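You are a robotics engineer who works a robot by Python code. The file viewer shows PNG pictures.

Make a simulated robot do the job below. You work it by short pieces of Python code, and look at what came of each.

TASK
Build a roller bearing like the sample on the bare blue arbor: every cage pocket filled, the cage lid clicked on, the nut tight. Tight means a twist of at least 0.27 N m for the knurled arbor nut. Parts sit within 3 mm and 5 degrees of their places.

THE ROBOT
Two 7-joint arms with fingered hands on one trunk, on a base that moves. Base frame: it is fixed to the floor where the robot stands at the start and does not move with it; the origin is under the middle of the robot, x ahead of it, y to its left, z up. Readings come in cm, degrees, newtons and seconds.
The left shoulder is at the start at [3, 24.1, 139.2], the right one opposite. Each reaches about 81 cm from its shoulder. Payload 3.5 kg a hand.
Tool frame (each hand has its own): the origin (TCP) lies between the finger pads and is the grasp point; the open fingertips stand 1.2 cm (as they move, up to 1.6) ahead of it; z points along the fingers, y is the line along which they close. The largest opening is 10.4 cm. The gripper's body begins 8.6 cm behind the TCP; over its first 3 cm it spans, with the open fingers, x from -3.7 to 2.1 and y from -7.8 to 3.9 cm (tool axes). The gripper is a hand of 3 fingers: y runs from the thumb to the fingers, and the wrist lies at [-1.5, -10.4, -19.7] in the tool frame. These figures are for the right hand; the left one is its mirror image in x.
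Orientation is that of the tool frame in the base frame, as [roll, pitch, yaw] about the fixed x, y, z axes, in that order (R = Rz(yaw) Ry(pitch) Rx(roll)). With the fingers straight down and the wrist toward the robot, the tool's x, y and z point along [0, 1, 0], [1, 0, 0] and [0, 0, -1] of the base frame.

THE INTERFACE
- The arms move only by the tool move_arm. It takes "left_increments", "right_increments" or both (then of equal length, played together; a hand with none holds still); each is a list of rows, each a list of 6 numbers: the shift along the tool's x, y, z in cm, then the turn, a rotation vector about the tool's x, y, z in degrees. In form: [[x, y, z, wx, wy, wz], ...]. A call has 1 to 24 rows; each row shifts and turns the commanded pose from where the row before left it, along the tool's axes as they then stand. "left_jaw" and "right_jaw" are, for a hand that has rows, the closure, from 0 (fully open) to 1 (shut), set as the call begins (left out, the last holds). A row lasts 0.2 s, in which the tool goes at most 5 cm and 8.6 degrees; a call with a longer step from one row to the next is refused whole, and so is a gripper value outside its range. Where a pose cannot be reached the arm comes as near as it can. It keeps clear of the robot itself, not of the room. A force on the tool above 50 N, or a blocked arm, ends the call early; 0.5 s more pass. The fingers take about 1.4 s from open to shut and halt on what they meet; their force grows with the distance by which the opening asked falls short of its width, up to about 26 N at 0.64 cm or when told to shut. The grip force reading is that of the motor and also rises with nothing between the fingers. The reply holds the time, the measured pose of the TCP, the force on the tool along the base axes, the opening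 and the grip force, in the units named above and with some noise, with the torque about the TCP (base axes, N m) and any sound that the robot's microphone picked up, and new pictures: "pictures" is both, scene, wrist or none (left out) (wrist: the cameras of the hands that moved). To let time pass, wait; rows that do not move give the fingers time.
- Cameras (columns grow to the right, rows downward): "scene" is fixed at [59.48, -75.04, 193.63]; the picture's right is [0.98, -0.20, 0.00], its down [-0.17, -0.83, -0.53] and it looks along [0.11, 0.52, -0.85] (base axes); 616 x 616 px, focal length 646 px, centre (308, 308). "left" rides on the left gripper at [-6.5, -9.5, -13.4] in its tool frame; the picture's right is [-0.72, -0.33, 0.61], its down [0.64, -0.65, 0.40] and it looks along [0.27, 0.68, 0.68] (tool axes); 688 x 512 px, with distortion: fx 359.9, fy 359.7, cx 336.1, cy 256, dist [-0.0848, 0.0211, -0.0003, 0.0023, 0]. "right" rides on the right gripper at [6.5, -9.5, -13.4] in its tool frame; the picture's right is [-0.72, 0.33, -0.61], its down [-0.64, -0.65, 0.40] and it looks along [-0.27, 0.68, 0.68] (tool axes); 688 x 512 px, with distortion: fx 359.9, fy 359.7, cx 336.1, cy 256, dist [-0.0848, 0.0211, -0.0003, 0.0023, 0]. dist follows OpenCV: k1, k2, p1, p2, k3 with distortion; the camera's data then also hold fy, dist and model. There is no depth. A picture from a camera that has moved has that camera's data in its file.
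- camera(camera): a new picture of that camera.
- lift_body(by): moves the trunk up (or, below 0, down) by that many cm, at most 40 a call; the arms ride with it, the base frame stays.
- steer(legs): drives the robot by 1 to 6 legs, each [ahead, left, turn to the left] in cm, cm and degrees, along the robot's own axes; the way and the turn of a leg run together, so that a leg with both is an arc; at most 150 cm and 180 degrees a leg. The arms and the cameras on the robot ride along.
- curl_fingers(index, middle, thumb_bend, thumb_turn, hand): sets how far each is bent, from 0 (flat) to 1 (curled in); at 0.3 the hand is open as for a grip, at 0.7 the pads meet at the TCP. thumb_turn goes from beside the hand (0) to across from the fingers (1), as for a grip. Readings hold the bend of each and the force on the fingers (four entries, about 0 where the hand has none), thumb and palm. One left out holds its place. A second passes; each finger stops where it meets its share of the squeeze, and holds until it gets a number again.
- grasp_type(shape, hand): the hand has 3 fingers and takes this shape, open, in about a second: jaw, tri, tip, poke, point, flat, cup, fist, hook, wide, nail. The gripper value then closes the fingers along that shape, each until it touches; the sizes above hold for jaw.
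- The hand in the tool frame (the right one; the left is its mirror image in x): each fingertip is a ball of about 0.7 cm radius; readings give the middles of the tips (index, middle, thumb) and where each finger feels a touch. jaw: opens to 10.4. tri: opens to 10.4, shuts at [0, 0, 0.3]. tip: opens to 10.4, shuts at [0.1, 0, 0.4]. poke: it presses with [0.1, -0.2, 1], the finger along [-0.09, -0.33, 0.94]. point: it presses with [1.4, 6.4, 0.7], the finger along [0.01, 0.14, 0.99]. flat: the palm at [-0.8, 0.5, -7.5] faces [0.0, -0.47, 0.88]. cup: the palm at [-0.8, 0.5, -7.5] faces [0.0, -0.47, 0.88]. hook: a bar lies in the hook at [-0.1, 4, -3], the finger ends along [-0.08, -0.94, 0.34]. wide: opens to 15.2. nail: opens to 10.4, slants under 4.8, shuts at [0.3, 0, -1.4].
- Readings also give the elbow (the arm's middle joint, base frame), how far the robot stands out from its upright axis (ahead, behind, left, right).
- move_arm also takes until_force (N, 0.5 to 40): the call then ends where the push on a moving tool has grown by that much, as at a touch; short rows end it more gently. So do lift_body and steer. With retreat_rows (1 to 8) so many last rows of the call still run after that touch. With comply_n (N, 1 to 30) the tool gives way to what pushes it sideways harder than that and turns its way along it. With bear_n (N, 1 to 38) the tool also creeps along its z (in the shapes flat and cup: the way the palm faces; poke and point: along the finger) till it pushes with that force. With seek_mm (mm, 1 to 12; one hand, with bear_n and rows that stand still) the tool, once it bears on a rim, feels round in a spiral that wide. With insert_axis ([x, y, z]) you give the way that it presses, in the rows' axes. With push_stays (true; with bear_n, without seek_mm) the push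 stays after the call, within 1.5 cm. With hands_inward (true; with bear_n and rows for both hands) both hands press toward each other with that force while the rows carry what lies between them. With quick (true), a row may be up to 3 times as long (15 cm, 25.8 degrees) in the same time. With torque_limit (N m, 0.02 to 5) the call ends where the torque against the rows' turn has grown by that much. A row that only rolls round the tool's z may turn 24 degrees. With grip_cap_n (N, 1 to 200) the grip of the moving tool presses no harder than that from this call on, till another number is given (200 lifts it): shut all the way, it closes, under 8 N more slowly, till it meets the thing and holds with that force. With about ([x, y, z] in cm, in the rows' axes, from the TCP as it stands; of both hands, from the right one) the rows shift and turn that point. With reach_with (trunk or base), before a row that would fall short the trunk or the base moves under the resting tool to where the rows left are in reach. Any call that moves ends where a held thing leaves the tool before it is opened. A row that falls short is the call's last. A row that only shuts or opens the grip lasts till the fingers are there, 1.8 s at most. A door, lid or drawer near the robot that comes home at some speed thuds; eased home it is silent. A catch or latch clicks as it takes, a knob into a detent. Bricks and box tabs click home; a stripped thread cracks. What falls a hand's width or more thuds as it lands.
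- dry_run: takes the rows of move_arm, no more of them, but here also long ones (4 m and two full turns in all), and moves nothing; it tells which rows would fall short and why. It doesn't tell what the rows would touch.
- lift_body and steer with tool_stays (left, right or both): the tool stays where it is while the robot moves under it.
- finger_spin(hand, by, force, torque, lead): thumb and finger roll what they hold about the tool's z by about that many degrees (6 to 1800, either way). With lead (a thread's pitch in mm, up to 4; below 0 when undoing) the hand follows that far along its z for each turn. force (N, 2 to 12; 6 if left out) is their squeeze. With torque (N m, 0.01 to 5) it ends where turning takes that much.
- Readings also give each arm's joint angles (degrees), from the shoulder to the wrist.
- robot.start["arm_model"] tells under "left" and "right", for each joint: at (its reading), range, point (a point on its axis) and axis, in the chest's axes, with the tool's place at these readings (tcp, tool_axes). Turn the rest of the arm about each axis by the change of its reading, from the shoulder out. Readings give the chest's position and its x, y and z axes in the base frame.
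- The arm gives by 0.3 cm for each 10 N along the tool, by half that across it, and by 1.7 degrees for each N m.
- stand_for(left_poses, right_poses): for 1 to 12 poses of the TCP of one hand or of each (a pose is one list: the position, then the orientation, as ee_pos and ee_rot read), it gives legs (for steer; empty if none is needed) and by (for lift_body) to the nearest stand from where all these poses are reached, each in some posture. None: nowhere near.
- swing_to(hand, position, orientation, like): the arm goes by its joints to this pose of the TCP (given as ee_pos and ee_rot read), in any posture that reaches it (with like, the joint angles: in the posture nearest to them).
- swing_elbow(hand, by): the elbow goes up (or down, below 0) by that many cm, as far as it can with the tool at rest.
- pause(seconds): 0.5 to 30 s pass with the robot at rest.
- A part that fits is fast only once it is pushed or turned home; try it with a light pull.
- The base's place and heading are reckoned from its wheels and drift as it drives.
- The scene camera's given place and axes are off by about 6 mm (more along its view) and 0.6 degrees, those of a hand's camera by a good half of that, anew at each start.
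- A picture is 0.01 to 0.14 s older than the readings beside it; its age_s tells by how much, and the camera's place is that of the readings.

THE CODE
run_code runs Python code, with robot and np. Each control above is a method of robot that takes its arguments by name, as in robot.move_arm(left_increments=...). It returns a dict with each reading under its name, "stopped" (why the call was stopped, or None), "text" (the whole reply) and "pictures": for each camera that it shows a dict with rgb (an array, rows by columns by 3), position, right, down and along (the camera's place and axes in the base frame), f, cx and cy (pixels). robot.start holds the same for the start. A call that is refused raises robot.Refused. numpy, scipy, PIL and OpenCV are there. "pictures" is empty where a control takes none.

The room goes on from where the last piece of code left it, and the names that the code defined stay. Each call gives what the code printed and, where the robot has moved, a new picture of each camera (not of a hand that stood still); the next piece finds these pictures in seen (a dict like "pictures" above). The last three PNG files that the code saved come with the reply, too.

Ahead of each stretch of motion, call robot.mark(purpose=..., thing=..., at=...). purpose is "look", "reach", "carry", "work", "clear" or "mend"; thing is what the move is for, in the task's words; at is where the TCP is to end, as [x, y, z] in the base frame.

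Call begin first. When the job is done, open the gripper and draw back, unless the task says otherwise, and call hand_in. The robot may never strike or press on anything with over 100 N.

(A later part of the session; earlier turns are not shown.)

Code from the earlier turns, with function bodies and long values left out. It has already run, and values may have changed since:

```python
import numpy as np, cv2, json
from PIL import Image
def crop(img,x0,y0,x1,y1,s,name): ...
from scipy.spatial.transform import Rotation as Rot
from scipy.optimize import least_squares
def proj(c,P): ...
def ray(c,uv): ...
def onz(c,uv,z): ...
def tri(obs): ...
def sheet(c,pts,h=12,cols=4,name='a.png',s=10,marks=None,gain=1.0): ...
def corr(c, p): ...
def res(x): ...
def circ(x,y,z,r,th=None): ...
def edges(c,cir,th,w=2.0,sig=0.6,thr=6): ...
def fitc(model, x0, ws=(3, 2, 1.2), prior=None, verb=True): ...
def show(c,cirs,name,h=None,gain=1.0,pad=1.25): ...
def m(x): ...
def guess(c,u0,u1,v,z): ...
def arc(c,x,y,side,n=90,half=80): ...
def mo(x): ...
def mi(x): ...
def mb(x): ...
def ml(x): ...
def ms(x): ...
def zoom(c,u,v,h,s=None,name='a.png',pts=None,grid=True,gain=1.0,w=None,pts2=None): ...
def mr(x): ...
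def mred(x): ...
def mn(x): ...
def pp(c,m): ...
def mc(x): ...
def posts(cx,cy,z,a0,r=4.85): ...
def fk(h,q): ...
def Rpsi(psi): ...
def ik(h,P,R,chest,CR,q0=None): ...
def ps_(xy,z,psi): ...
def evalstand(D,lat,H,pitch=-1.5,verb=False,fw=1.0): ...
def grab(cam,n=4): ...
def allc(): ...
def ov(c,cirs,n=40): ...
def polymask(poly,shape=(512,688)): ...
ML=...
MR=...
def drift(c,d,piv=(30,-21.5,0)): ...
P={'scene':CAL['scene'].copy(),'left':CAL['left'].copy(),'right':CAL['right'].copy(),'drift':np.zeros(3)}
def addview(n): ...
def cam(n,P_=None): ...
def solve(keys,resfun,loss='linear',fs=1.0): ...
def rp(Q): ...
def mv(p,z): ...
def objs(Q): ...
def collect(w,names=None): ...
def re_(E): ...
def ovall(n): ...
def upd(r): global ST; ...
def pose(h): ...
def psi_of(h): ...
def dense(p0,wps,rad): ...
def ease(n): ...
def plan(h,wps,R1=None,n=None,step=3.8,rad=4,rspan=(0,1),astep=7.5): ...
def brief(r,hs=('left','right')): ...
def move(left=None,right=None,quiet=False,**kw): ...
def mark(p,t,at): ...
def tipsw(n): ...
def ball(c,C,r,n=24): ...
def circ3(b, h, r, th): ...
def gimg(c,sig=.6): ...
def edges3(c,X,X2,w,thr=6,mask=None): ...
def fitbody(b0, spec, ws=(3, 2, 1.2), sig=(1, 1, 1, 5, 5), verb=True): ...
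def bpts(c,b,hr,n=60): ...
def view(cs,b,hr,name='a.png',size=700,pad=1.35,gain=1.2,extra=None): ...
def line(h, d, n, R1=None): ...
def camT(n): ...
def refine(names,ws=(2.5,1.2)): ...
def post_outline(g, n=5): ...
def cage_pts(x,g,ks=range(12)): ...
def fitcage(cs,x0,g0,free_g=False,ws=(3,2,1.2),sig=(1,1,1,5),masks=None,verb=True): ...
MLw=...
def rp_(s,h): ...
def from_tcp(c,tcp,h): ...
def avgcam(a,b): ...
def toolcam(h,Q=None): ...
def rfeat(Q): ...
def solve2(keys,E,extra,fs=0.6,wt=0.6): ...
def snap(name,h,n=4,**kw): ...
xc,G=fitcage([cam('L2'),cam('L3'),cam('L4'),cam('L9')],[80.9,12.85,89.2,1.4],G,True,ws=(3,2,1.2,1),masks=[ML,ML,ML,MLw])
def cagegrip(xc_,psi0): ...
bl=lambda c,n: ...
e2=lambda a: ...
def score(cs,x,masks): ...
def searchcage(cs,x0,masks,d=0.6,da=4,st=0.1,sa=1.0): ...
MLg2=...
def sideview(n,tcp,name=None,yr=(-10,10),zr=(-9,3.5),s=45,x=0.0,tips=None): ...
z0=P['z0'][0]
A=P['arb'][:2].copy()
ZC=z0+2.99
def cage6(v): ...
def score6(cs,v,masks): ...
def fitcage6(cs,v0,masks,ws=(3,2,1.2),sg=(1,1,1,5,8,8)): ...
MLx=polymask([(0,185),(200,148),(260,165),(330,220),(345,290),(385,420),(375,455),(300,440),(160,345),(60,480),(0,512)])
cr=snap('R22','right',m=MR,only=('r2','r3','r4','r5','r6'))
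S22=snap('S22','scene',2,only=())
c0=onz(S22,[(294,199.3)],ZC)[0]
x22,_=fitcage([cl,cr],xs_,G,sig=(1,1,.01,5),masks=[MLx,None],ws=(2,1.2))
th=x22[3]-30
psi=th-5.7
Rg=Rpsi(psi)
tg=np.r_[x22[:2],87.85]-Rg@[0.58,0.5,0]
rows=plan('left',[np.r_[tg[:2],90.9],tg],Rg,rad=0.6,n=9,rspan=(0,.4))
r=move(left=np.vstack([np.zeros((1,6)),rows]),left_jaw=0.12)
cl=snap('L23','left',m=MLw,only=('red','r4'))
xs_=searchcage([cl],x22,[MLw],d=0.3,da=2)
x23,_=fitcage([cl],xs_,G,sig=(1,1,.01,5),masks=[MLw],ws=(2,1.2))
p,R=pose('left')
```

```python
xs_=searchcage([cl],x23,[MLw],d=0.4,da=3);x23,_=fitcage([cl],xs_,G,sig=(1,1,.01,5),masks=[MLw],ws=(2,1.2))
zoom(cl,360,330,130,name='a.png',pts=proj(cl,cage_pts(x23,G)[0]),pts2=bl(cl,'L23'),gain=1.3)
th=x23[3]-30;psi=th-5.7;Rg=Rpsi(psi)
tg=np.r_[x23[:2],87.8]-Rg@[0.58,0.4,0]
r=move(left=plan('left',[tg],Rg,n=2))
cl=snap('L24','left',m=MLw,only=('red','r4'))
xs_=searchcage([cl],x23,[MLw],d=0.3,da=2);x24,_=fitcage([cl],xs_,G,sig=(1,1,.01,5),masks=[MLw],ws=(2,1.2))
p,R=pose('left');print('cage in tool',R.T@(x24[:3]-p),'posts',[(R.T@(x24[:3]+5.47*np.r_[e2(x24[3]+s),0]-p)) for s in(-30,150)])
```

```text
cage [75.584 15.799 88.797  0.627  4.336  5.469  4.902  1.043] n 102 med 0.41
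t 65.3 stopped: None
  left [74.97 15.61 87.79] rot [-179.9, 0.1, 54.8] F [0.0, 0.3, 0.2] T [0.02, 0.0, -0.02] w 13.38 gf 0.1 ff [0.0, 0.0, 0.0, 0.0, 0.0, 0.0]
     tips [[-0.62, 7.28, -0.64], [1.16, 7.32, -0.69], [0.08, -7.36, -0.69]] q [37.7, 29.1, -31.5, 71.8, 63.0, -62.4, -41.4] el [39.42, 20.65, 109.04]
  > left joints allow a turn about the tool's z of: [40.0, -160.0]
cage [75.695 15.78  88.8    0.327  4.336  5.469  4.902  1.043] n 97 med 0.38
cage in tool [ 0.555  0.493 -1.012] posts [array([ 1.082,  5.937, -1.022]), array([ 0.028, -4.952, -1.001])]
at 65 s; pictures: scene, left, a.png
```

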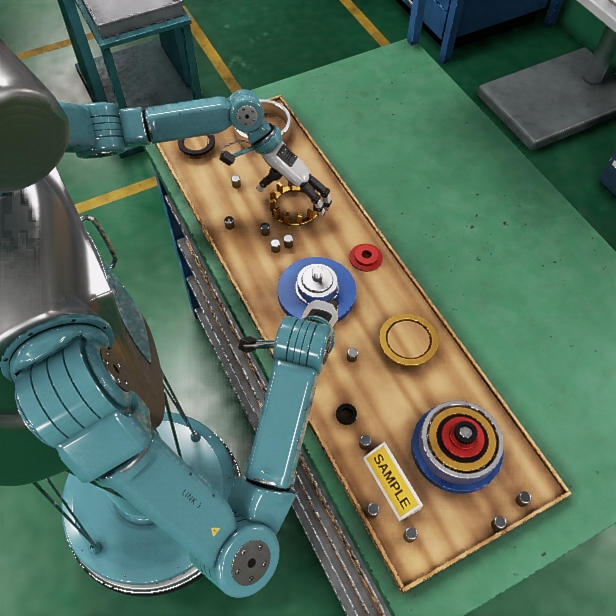

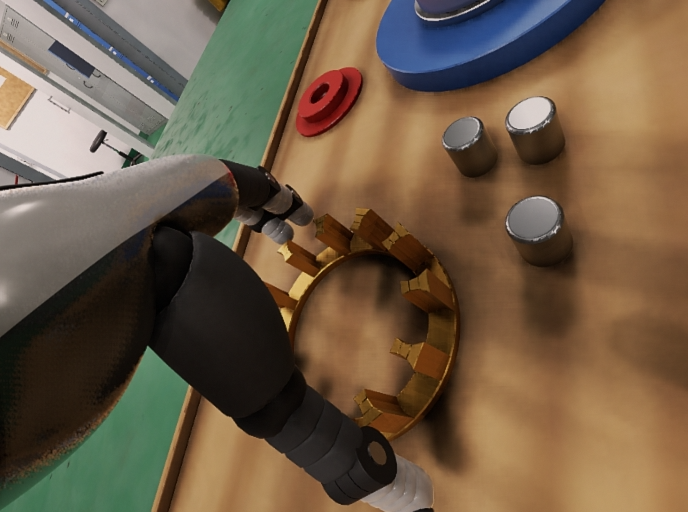

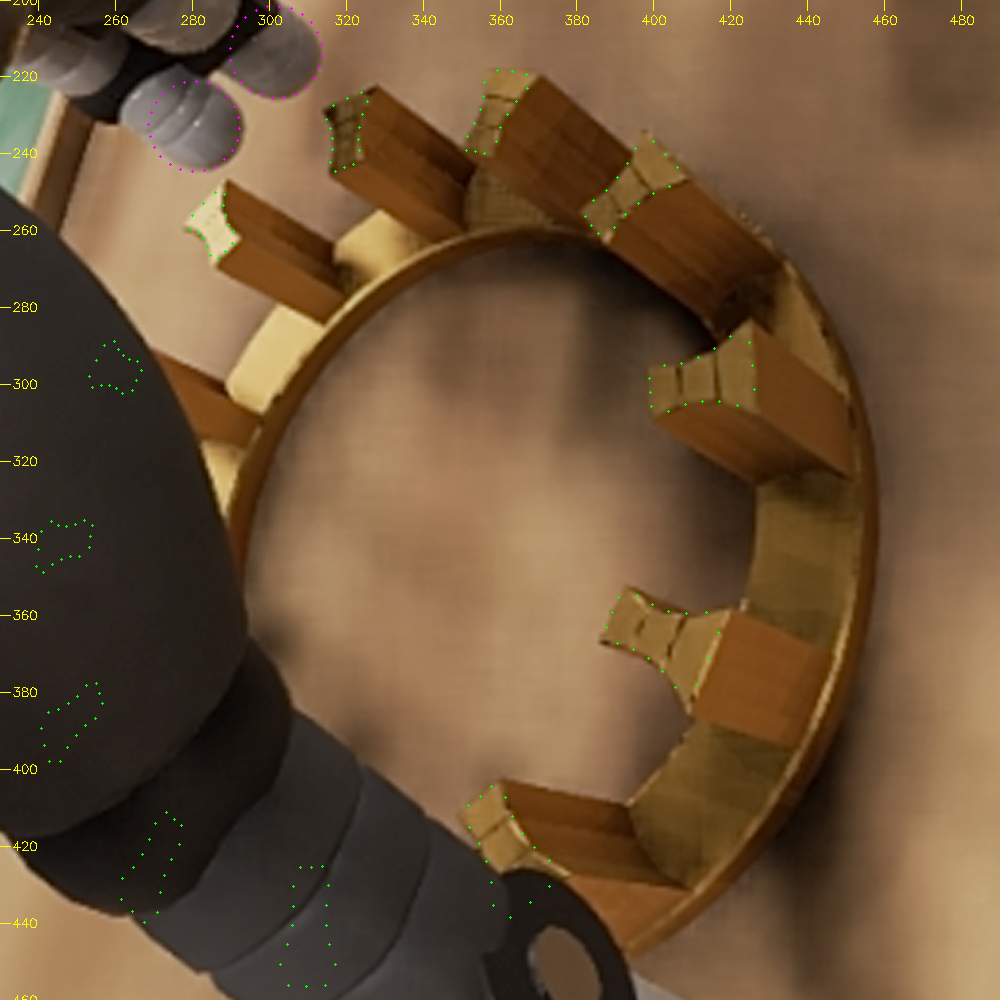

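```python
r=move(left=np.zeros((1,6)),left_jaw=0.48,grip_cap_n=20)
r=upd(robot.pause(seconds=0.6));brief(r,['left']);print(r['left_bend'])
```

```text
t 66.7 stopped: None
  left [74.98 15.7  87.86] rot [-179.8, 0.2, 55.0] F [-1.2, 1.7, 0.8] T [0.0, 0.01, -0.01] w 9.45 gf 20.3 ff [0.0, 10.4, 0.0, 0.1, 12.3, 0.0]
     tips [[-0.46, 3.69, 0.63], [1.03, 6.7, -0.01], [-0.12, -5.29, 0.3]] q [37.6, 29.2, -31.5, 71.9, 63.0, -62.5, -41.3] el [39.49, 20.88, 109.05]
  > left_mean force: [0.17, 0.18, 0.81]
  > left_touch: [-, [1.03, 6.33, -0.01], [-0.09, -4.69, -1.09]]
  > right_mean force: [-0.02, 0.04, -0.09]
  > left joints allow a turn about the tool's z of: [40.0, -160.0]
t 67.4 stopped: None
  left [75.05 15.5  87.96] rot [179.7, 0.1, 55.0] F [-1.3, -0.2, 2.1] T [-0.13, -0.21, 0.07] w 7.94 gf 9.7 ff [0.1, 16.4, 0.0, 0.0, 16.5, 0.0]
     tips [[-0.61, 2.29, 0.38], [1.18, 6.82, 0.13], [-0.17, -5.06, 0.3]] q [37.4, 29.2, -31.3, 72.1, 63.2, -62.1, -41.5] el [39.44, 20.46, 108.83]
  > left_mean force: [-0.9, 0.79, 2.37]
  > left_touch: [-, [1.15, 6.43, 0.03], [-0.1, -4.53, -0.78]]
  > right_mean force: [0.13, -0.07, 0.21]
[0.58, 0.25, 0.37, 0.98]
at 67 s; pictures: scene, left
```

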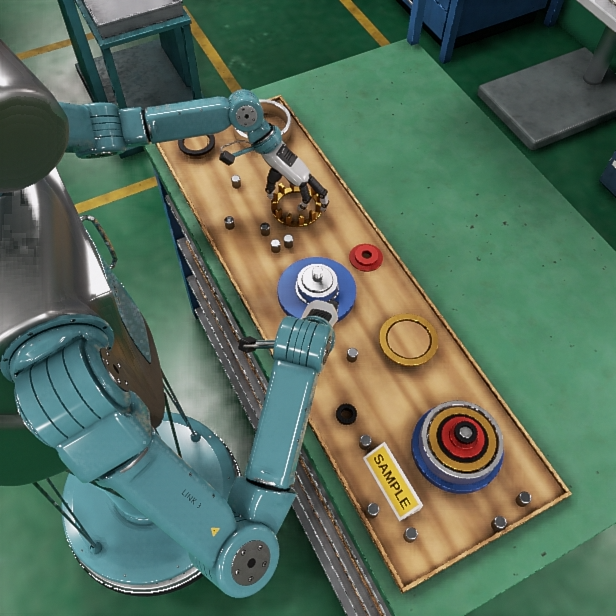

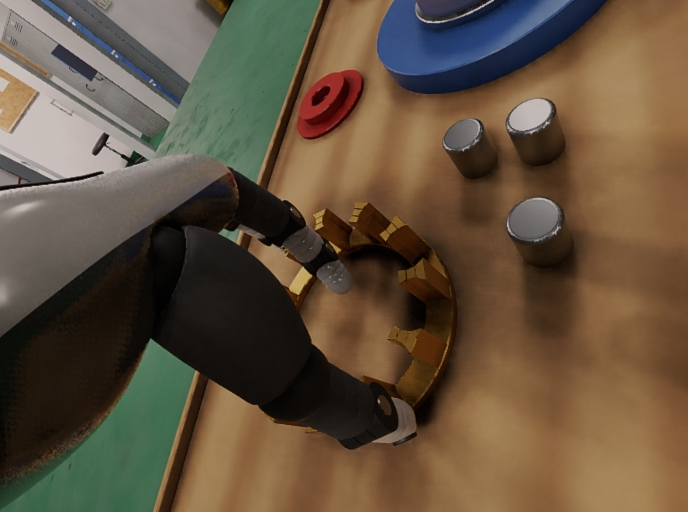

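```python
r=upd(robot.curl_fingers(index=0.2,hand='left'));brief(r,['left']);print(r['left_bend'])
r=upd(robot.pause(seconds=0.6));brief(r,['left']);print(r['left_bend'])
```

```text
t 68.7 stopped: None
  left [75.06 15.48 87.95] rot [179.9, 0.0, 55.0] F [1.0, -2.0, 1.1] T [-0.07, -0.12, -0.03] w 9.84 gf 12.3 ff [1.1, 12.7, 0.0, 0.0, 10.9, 0.0]
     tips [[-0.78, 6.15, 0.04], [1.14, 6.7, 0.1], [-0.01, -5.18, 0.25]] q [37.5, 29.2, -31.4, 72.0, 63.1, -62.3, -41.4] el [39.32, 20.58, 108.73]
  > left_mean force: [1.02, 0.16, 1.13]
  > left_touch: [[-1.46, 5.97, -0.91], [1.0, 6.32, 0.1], [-0.08, -4.67, -0.89]]
  > right_mean force: [0.16, 0.05, -0.16]
[0.31, 0.26, 0.39, 0.97]
t 69.3 stopped: None
  left [75.05 15.46 87.95] rot [179.9, 0.1, 54.8] F [1.0, -1.4, 1.1] T [-0.12, -0.14, -0.02] w 10.62 gf 11.4 ff [0.0, 11.3, 0.0, 0.0, 10.1, 0.0]
     tips [[-0.65, 6.9, -0.15], [1.13, 6.59, 0.12], [-0.01, -5.18, 0.25]] q [37.5, 29.2, -31.4, 72.0, 63.2, -62.3, -41.6] el [39.32, 20.58, 108.73]
  > left_mean force: [1.06, -1.57, 1.48]
  > left_touch: [-, [1.11, 6.21, 0.13], [-0.03, -4.67, -0.79]]
  > right_mean force: [0.23, -0.23, -0.14]
[0.24, 0.26, 0.37, 0.97]
at 69 s; pictures: scene, left
```

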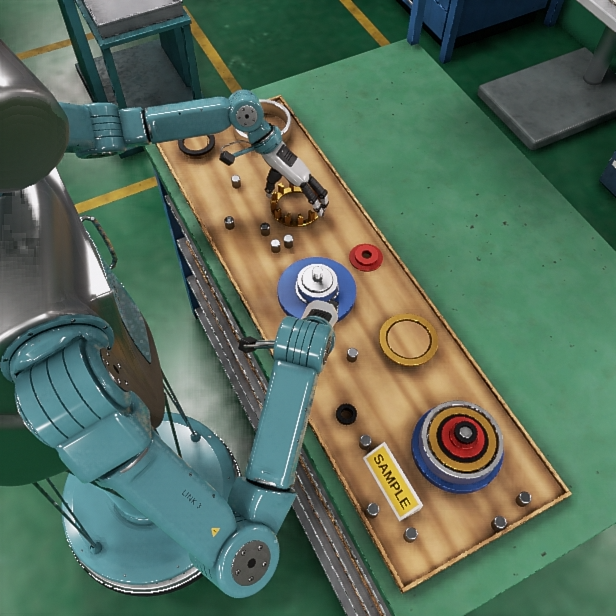

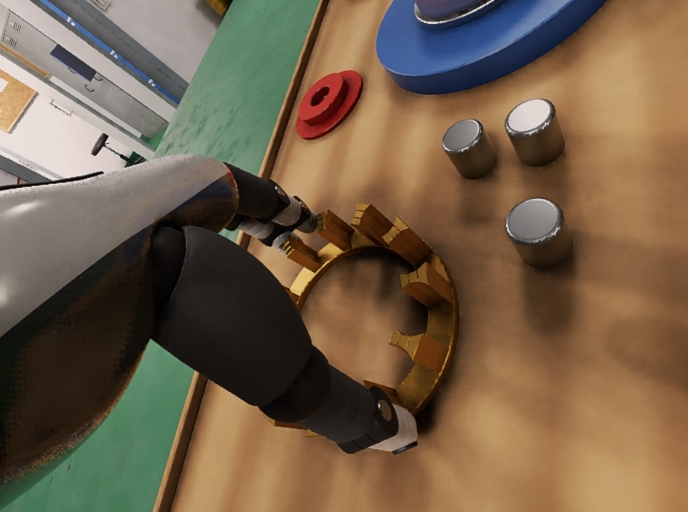

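```python
mark('carry','cage',np.r_[A,89.6])
r=move(left=np.vstack([line('left',[0,0,0.6],3),line('left',[0,0,1.5],3),np.zeros((2,6))]))
cl=snap('L25','left',m=MLg2,only=('red','r4'));cr=snap('R25','right',m=MR,only=('r2','r3','r4','r5','r6'))
p,R=pose('left');c0=p+R@[0.55,0.8,-0.7]
best=[]
for ang in np.arange(-12,13,2.):
  for dz in (-.3,-.15,0,.15):
    for dx in (-.15,0,.15):
      for dy in (-.15,0,.15):
        rv=R[:,1]*ang;v=np.r_[c0+[dx,dy,dz],x24[3],rv[:2]];best.append((score6([cl,cr],v,[MLg2,None]),ang,v))
best.sort(key=lambda t:-t[0]);print(best[0])
v25=fitcage6([cl,cr],best[0][2],[MLg2,None]);print('in tool',R.T@(v25[:3]-p))
a=zoom(cl,380,310,130,s=3,name=None,pts=proj(cl,cage6(v25)[0]),gain=1.3);b=zoom(cr,290,50,65,s=6,name=None,pts=proj(cr,cage6(v25)[0]))
Image.fromarray(np.hstack([a,b])).save('a.png')
```

```text
t 71.0 stopped: None
  left [75.13 15.69 89.81] rot [-179.7, 0.2, 55.1] F [-0.1, -0.7, -4.1] T [0.04, 0.06, 0.03] w 10.69 gf 12.1 ff [0.0, 12.2, 0.0, 0.0, 12.1, 0.1]
     tips [[-0.65, 6.9, -0.15], [1.28, 6.53, 0.16], [0.03, -5.21, 0.28]] q [38.6, 30.2, -31.2, 74.8, 63.0, -64.9, -38.8] el [39.75, 21.3, 109.78]
  > left_mean force: [-0.29, -0.32, -3.61]
  > left_touch: [-, [1.25, 6.08, 0.23], [0.03, -4.81, -0.81]]
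  > right_mean force: [0.19, 0.08, -0.33]
  > left joints allow a turn about the tool's z of: [50.0, -160.0]
(np.float64(1144.7137607224363), np.float64(0.0), array([75.955, 15.683, 90.654,  0.327,  0.   , -0.   ]))
cage6 [75.914 15.634 90.666  0.687  0.443  0.811] n 152 med 0.34
in tool [ 0.4    0.67  -0.861]
at 71 s; pictures: scene, left, a.png
```

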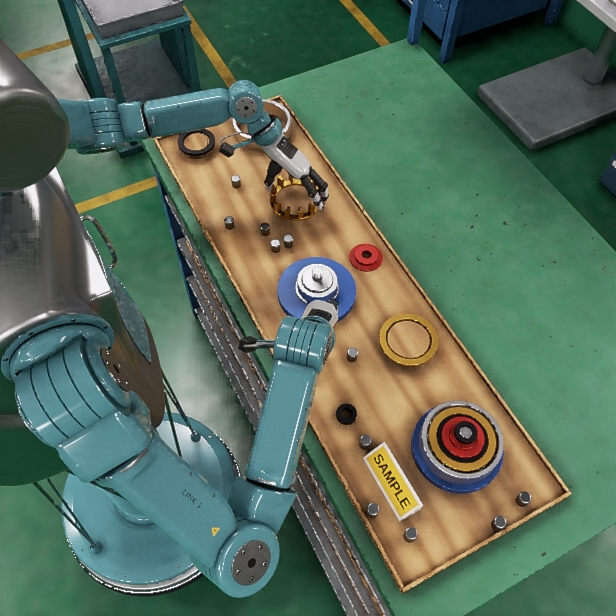

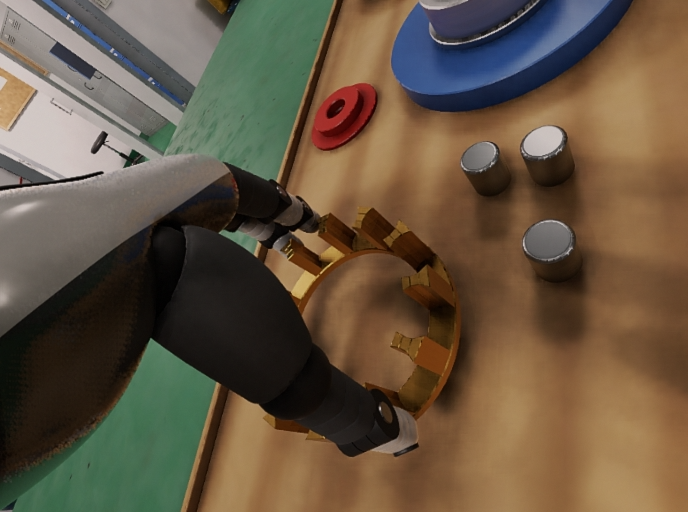

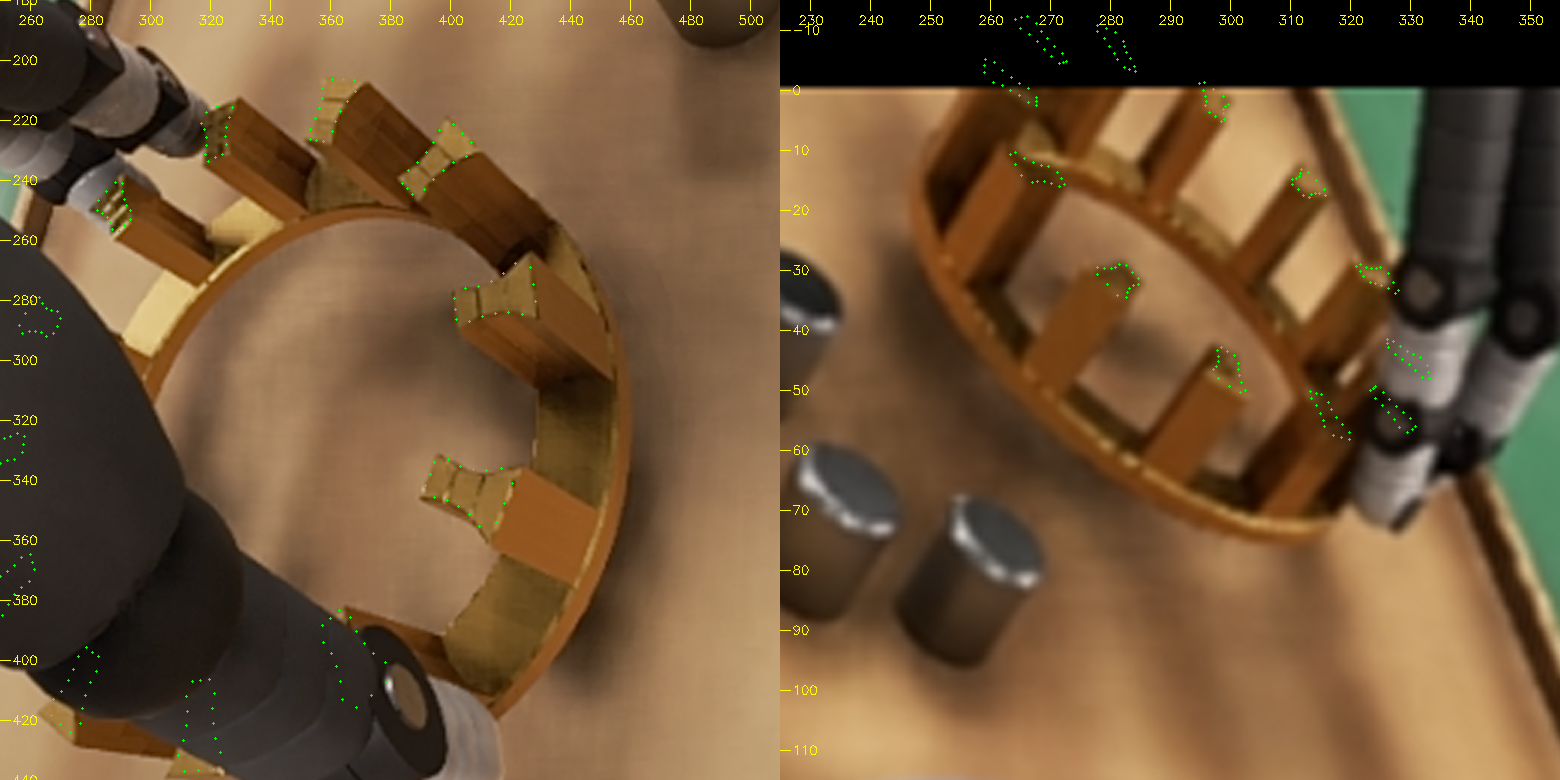

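```python
p,R=pose('left');offc=R.T@(v25[:3]-p);Rg=Rpsi(psi_of('left'))
tg=np.r_[A,93.5+0.86]-Rg@offc
rows=plan('left',[np.r_[p[:2],97.8],np.r_[tg[:2],97.8],tg],Rg,rad=4,step=2.4)
print(len(rows))
r=move(left=rows)
cl=snap('L26','left',m=MLg2,only=('lid','r5','r6'));cr=snap('R26','right',m=MR,only=('r2','r3','r4','r5','r6'))
p,R=pose('left')
v26=fitcage6([cl,cr],np.r_[p+R@offc,v25[3],0,0],[MLg2,MR],ws=(4,3,2,1.2));print('in tool',R.T@(v26[:3]-p),A)
ring=np.vstack([circ(*A,z0+1.7+2.9,3.88),circ(*A,z0+1.7,7.79)])
a=zoom(cl,400,340,170,s=2.5,name=None,pts=proj(cl,cage6(v26)[0]),gain=1.3,pts2=proj(cl,ring));b=zoom(cr,300,160,106.25,s=4,name=None,pts=proj(cr,cage6(v26)[0]),pts2=proj(cr,ring))
Image.fromarray(np.hstack([a,b])).save('a.png')
```

```text
16
t 74.5 stopped: None
  left [74.84 -7.27 93.35] rot [-180.0, 0.0, 55.2] F [-0.4, -0.1, -3.4] T [0.02, 0.03, 0.03] w 10.7 gf 12.3 ff [0.0, 12.1, 0.1, 0.1, 12.0, 0.0]
     tips [[-0.65, 6.9, -0.15], [1.28, 6.53, 0.16], [0.03, -5.21, 0.28]] q [38.2, 13.4, -46.5, 94.4, 36.6, -71.2, -2.8] el [43.35, 12.9, 106.63]
  > left_touch: [-, [1.21, 6.13, 0.18], [-0.01, -4.81, -0.63]]
  > left joints allow a turn about the tool's z of: [90.0, -80.0]
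cage6 [75.672 -7.302 94.339  0.266  1.764 -0.643] n 202 med 0.43
in tool [ 0.448  0.701 -0.989] [75.949 -7.38 ]
at 75 s; pictures: scene, left, a.png
```

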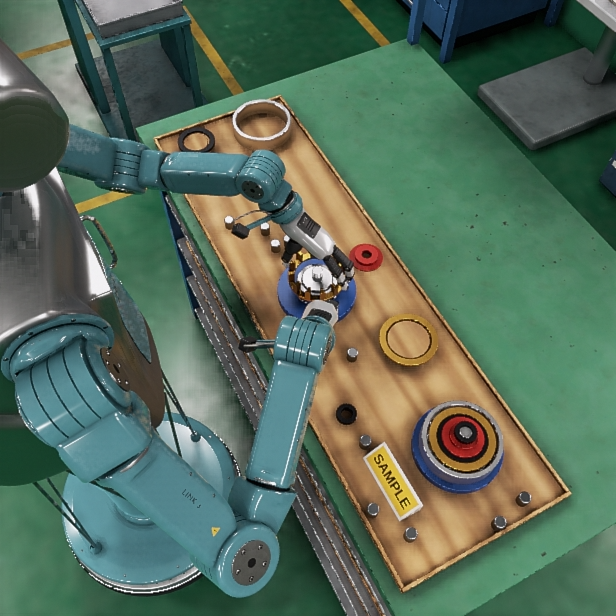

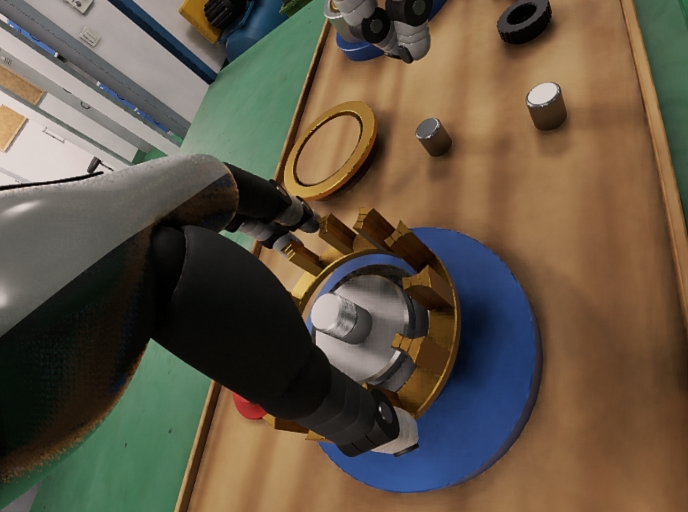

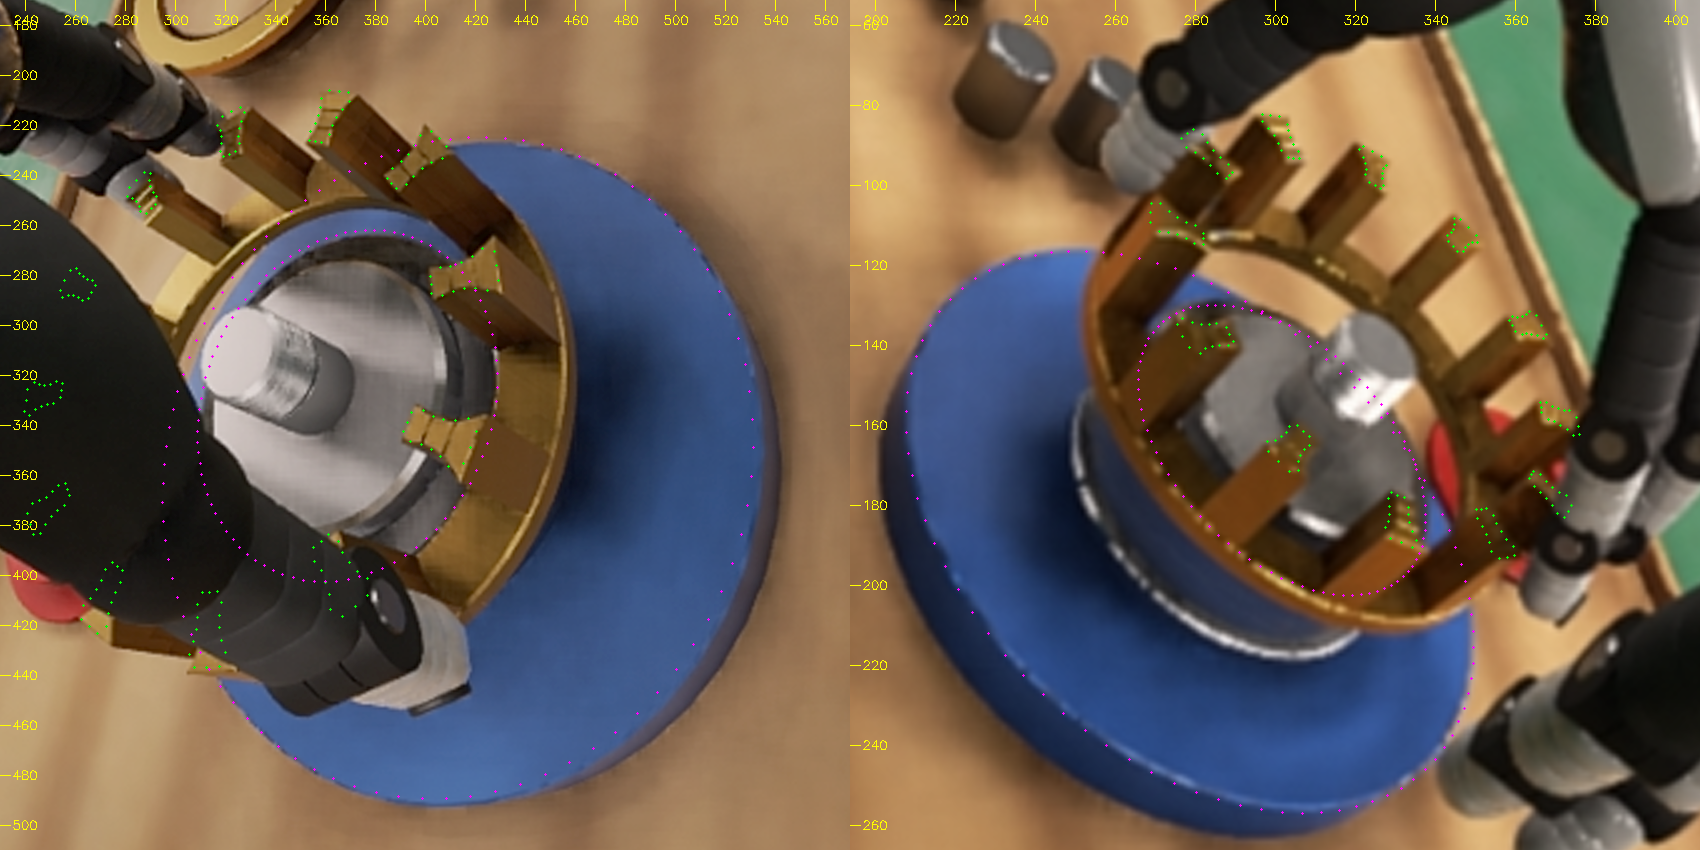

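```python
rows=np.vstack([line('left',[0.15,-0.2,-0.6],2),line('left',[0,0,-2.1],5)])
r=move(left=rows,until_force=4)
cl=snap('L27','left',m=MLg2,only=('lid','r5','r6'));cr=snap('R27','right',m=MR,only=('r2','r3','r4','r5','r6'))
p,R=pose('left');offc=np.array([0.448,0.70,-0.99])
v27=fitcage6([cl,cr],np.r_[p+R@offc,v26[3:]],[MLg2,MR],ws=(3,2,1.2));print('in tool',R.T@(v27[:3]-p),A)
bot=v27[:3]+Rot.from_rotvec(np.radians([v27[4],v27[5],0])).apply([0,0,-2.99]);print('bottom',bot,'disc',z0+1.7)
```

```text
t 76.3 stopped: None
  left [75.14 -7.53 90.71] rot [179.9, 0.0, 55.1] F [0.3, -0.1, -4.2] T [0.0, 0.02, 0.02] w 10.7 gf 11.9 ff [0.0, 12.1, 0.0, 0.1, 12.0, 0.0]
     tips [[-0.65, 6.9, -0.15], [1.28, 6.53, 0.16], [0.03, -5.21, 0.28]] q [36.8, 12.6, -47.4, 90.2, 35.7, -66.8, -4.7] el [43.07, 12.36, 106.22]
  > left_touch: [-, [1.17, 6.11, 0.16], [0.06, -4.8, -0.71]]
  > left joints allow a turn about the tool's z of: [80.0, -70.0]
cage6 [75.985 -7.529 91.62   0.913  1.451  0.314] n 233 med 0.43
in tool [ 0.484  0.694 -0.909] [75.949 -7.38 ]
bottom [75.968 -7.454 88.631] disc 87.49666436637507
at 76 s; pictures: scene, left
```

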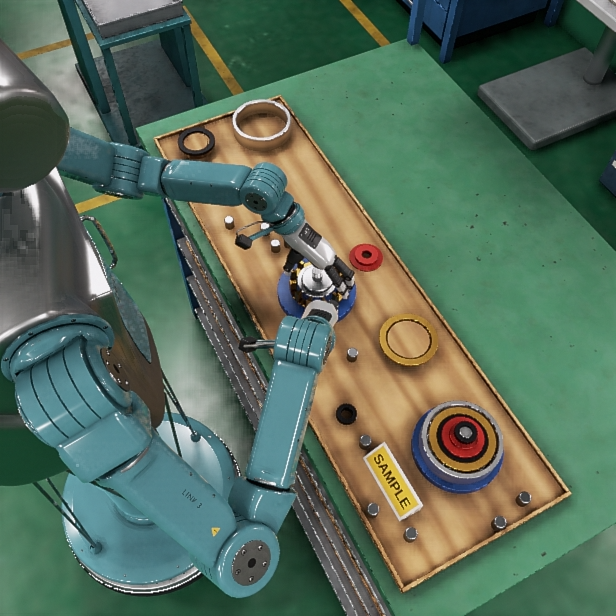

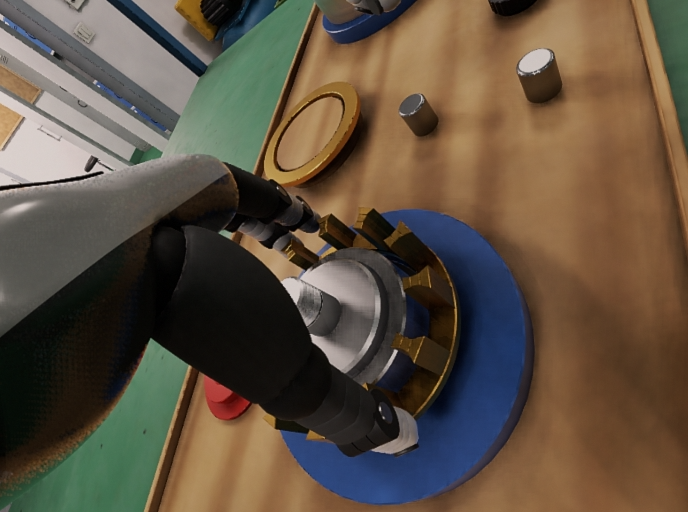

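```python
r=move(left=line('left',[-0.02,0.07,-1.5],6),until_force=5)
cl=snap('L28','left',m=MLg2,only=('lid','r5','r6'));cr=snap('R28','right',m=MR,only=('r2','r3','r4','r5','r6'))
p,R=pose('left')
v28=fitcage6([cl,cr],np.r_[p+R@offc,v27[3],0,0],[MLg2,MR],ws=(3,2,1.2));print('in tool',R.T@(v28[:3]-p),A,z0+1.7+2.99)
a=zoom(cl,380,320,140,s=3,name=None,pts=proj(cl,cage6(v28)[0]),gain=1.5);b=zoom(cr,295,170,84,s=5,name=None,pts=proj(cr,cage6(v28)[0]),gain=1.2)
Image.fromarray(np.hstack([a,b])).save('a.png')
```

```text
t 78.1 stopped: stopped in row 6 (left hand): the force on the tool changed by as much as was asked; the commanded pose now lies on the row's line, as far along as the tool got
  left [75.29 -7.55 89.82] rot [179.6, 0.0, 55.1] F [-0.5, 0.9, -1.9] T [-0.09, -0.09, -0.02] w 10.82 gf 12.2 ff [0.0, 11.8, 0.0, 0.0, 12.3, 0.0]
     tips [[-0.65, 6.9, -0.15], [1.2, 6.46, 0.21], [0.02, -5.37, 0.28]] q [36.1, 12.6, -47.6, 89.1, 35.4, -65.0, -5.3] el [42.57, 12.19, 105.86]
  > left_touch: [-, [1.15, 5.98, 0.15], [0.0, -4.92, -0.86]]
  > left joints allow a turn about the tool's z of: [80.0, -70.0]
  > stopped in row 6 (left hand): the force on the tool changed by as much as was asked; the commanded pose now lies on the row's line, as far along as the tool got
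cage6 [75.907 -7.456 90.741  1.037 -0.007  0.639] n 218 med 0.38
in tool [ 0.43   0.459 -0.918] [75.949 -7.38 ] 90.48666436637507
at 78 s; pictures: scene, left, a.png
```

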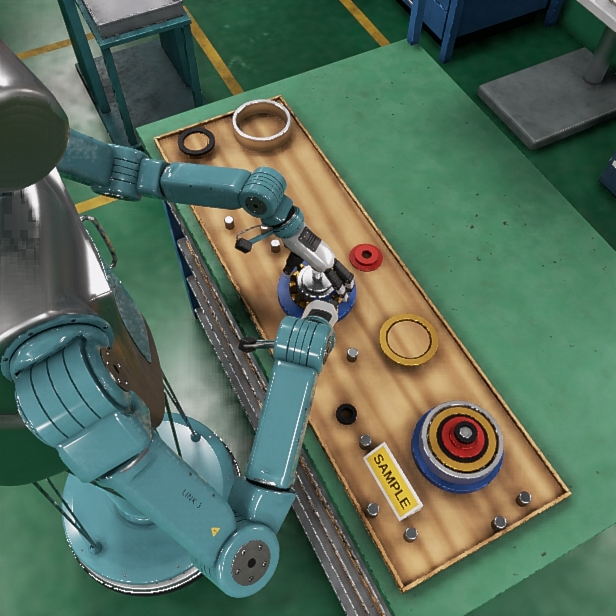

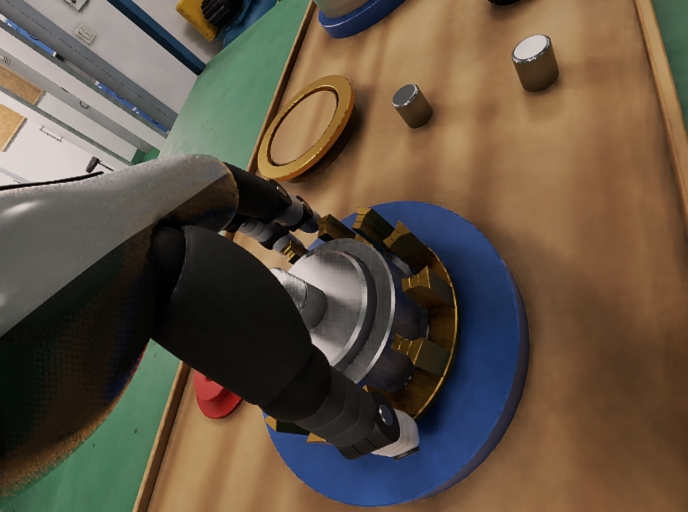

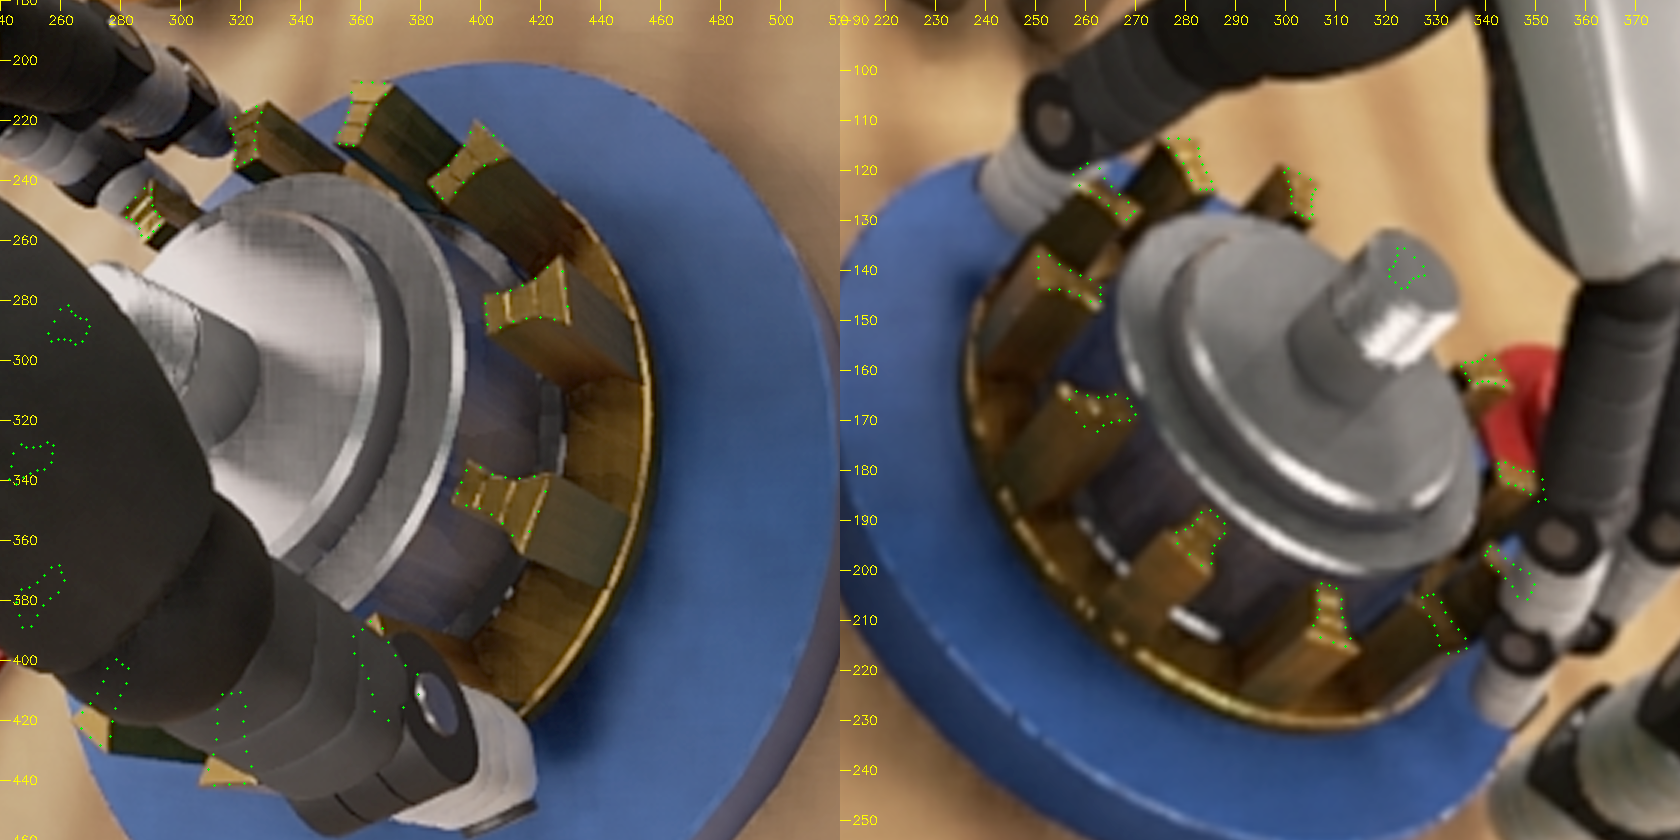

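```python
mark('clear','cage',pose('left')[0]+[0,0,6])
r=move(left=np.zeros((1,6)),left_jaw=0.12,quiet=True)
p,R=pose('left')
t4=np.r_[P['r4'],94.0]
mark('reach','roller',np.r_[P['r4'],87.9])
rows=plan('left',[p+[0,0,7],t4+[0,0,2.8],t4],-42.0,rad=4,rspan=(.3,.9))
r=move(left=rows)
r=upd(robot.grasp_type(shape='tip',hand='left'))
r=upd(robot.grasp_type(shape='tip',hand='right'));brief(r)
cl=snap('L29','left',m=ML,only=('red','r4','r3','r2'));cr=snap('R29','right',m=MR,only=('r2','r3','r4','r5','r6'))
```

```text
t 82.0 stopped: None
  left [72.54  5.79 93.89] rot [179.8, -0.1, 47.6] F [0.4, 0.2, -0.5] T [-0.02, -0.03, 0.02] w 13.39 gf 0.0 ff [0.1, 0.1, 0.0, 0.0, 0.0, 0.0]
     tips [[-0.6, 7.38, -0.65], [1.15, 7.39, -0.62], [0.05, -7.5, -0.69]] q [36.9, 30.0, -37.1, 95.3, 58.2, -70.4, -24.4] el [39.13, 20.51, 108.7]
  > left joints allow a turn about the tool's z of: [140.0, -130.0]
t 83.8 stopped: None
  left [72.54  5.75 93.91] rot [179.8, -0.1, 47.7] F [0.3, 0.6, 0.1] T [0.02, 0.03, -0.01] w 10.22 gf 0.0 ff [0.0, 0.0, 0.1, 0.0, 0.0, 0.1]
     tips [[-0.08, 5.91, 0.19], [0.89, -0.36, -4.66], [0.05, -6.0, 0.07]] q [36.9, 30.0, -37.1, 95.4, 58.1, -70.4, -24.3] el [39.13, 20.51, 108.7]
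  right [ 71.87 -25.01  97.44] rot [179.7, -0.1, 150.1] F [0.0, 0.3, 0.0] T [-0.02, -0.03, -0.01] w 9.79 gf 0.1 ff [0.1, 0.0, 0.0, 0.1, 0.0, 0.1]
     tips [[-0.02, 5.83, 0.23], [-0.89, -0.34, -4.2], [-0.02, -5.87, 0.12]] q [17.5, 37.3, -26.0, 128.2, 42.8, -79.2, 3.3] el [54.52, -56.85, 106.78]
at 87 s; pictures: scene, right, left
```

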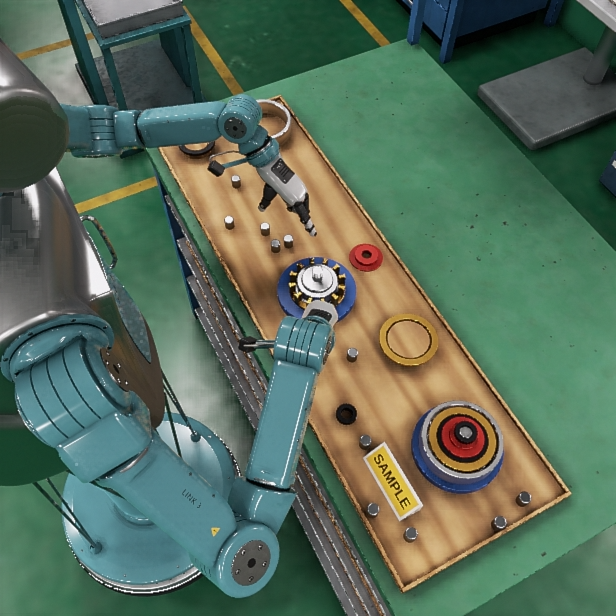

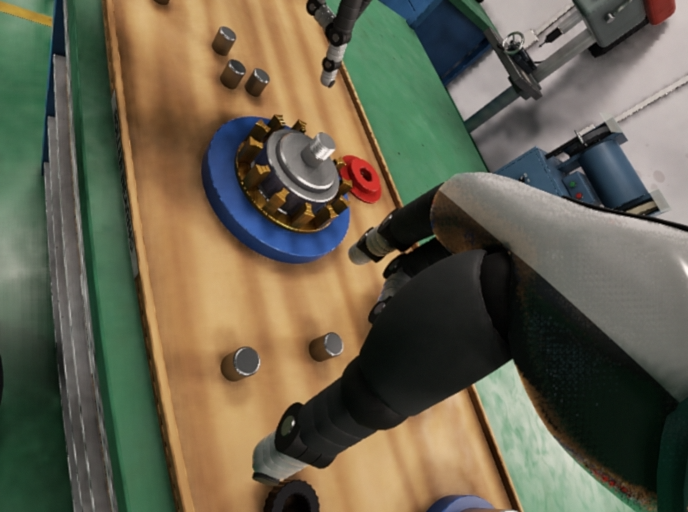

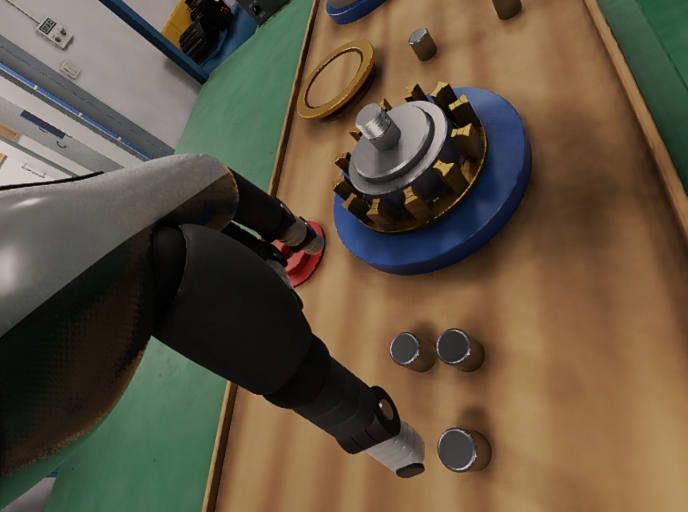

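```python
RR,RH,CH=0.975,2.3,0.1
def rol_pts(c,b,rr=None,rh=None,parts='bst'):
    rr=rr or RR;rh=rh or RH
    Rb=Rot.from_rotvec(np.radians([b[3],b[4],0])).as_matrix();d=Rb.T@(c['position']-b[:3]);a=np.arctan2(d[1],d[0]);D=np.hypot(d[0],d[1])
    dep=np.arctan2(d[2]-rh/2,D);t=np.arccos(min(rr/D,1));X=[];X2=[]
    def ring(h,r,th): X.append(np.stack([r*np.cos(th),r*np.sin(th),np.full(len(th),h)],1));th=th+1e-3;X2.append(np.stack([r*np.cos(th),r*np.sin(th),np.full(len(th),h)],1))
    steep=dep>np.pi/4
    if 'b' in parts: ring(CH if steep else 0,rr if steep else rr-CH,a+np.linspace(-.6,.6,7));ring(CH,rr,a+np.array([-1.3,-1.1,-.9,-.75,.75,.9,1.1,1.3]))
    if 't' in parts: ring(rh-CH if steep else rh,rr if steep else rr-CH,a+np.pi+np.linspace(-.6,.6,7));ring(rh-CH,rr,a+np.pi+np.array([-1.3,-1.1,-.9,-.75,.75,.9,1.1,1.3]))
    if 'n' in parts: ring(rh-CH,rr,a+np.linspace(-1.2,1.2,11))
    if 's' in parts:
        h=np.linspace(.2,rh-.2,9)
        for s in(1,-1):
            q=np.stack([np.full(9,rr*np.cos(a+s*t)),np.full(9,rr*np.sin(a+s*t)),h],1);X.append(q);X2.append(q+[0,0,1e-3])
    return np.vstack(X)@Rb.T+b[:3],np.vstack(X2)@Rb.T+b[:3]
def rsq(r,fs=0.5): return np.sign(r)*fs*np.sqrt(np.log1p((r/fs)**2))/0.8
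def fitrol(cs,b0,sig=(.5,.5,.01,.01,.01),ws=(4,2.5,1.5,1),masks=None,parts='bstn',dims=False,verb=True):
    v0=np.r_[b0,RR,RH];v=v0.copy();sg=np.r_[sig,(.1,.2) if dims else (1e-4,1e-4)]
    for w in ws:
        E=[edges3(c,*rol_pts(c,v[:5],v[5],v[6],parts),w,thr=7,mask=None if masks is None else masks[i]) for i,c in enumerate(cs)]
        def F(v): return np.r_[rsq(np.concatenate([np.sum((proj(c,rol_pts(c,v[:5],v[5],v[6],parts)[0])-q)*n,1)[ok] for c,(ok,q,n) in zip(cs,E)])),(v-v0)/sg]
        f=least_squares(F,v,x_scale=sg,max_nfev=20);v=f.x
    if verb: print('roller',v if dims else v[:5],'n',[int(e[0].sum()) for e in E],'med',np.median(np.abs(f.fun[:-7])).round(2))
    return v[:5]
def showrol(cs,bs,name='a.png',size=450,hw=2.6,extra=None,gain=1.4):
    ims=[]
    for c,b in zip(cs,bs):
        m=proj(c,b[:3]+[0,0,1.0])[0];h=hw*c['f']/np.linalg.norm(b[:3]-c['position'])
        ims.append(zoom(c,m[0],m[1],h,s=size/(2*h),name=None,pts=proj(c,rol_pts(c,b,parts='bstn')[0]),gain=gain,pts2=None if extra is None else proj(c,extra))[:size,:size])
    Image.fromarray(np.hstack(ims)).save(name)
cs=[cam(n) for n in('L9','L10','L12','L15','L29')]
for c in cs: fitrol([c],np.r_[P['r4'],z0,0,0],dims=True,sig=(.5,.5,.01,.01,.01))
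b4=fitrol([cl],np.r_[P['r4'],z0,0,0]);b6=fitrol([cr],np.r_[P['r6'],z0,0,0])
showrol([cs[1],cl,cr],[fitrol([cs[1]],b4),b4,b6])
v29=fitcage6([cl,cr],[*A,90.72,1,0,0],[None,MR],ws=(2,1.5,1.2))
a=zoom(cl,430,170,110,s=4,name=None,pts=proj(cl,cage6(v29)[0]),gain=1.5);b=zoom(cr,280,185,88,s=5,name=None,pts=proj(cr,cage6(v29)[0]),gain=1.2)
Image.fromarray(np.hstack([a,b])).save('b.png')
```

```text
roller [72.537  5.7   85.797  0.    -0.     0.891  2.647] n [37] med 0.21
roller [72.568  5.616 85.797  0.    -0.     0.993  2.231] n [40] med 0.3
roller [72.497  5.654 85.797  0.     0.     0.967  2.376] n [41] med 0.3
roller [72.546  5.655 85.797  0.    -0.     0.957  2.366] n [35] med 0.24
roller [72.527  5.77  85.797 -0.     0.     0.934  2.335] n [38] med 0.24
roller [72.538  5.729 85.796 -0.    -0.   ] n [37] med 0.35
roller [ 72.037 -24.511  85.797  -0.      0.   ] n [44] med 0.39
roller [72.557  5.634 85.797  0.     0.   ] n [40] med 0.49
cage6 [75.986 -7.353 90.596  0.859  0.     0.076] n 354 med 0.34
at 87 s; pictures: a.png, b.png
```

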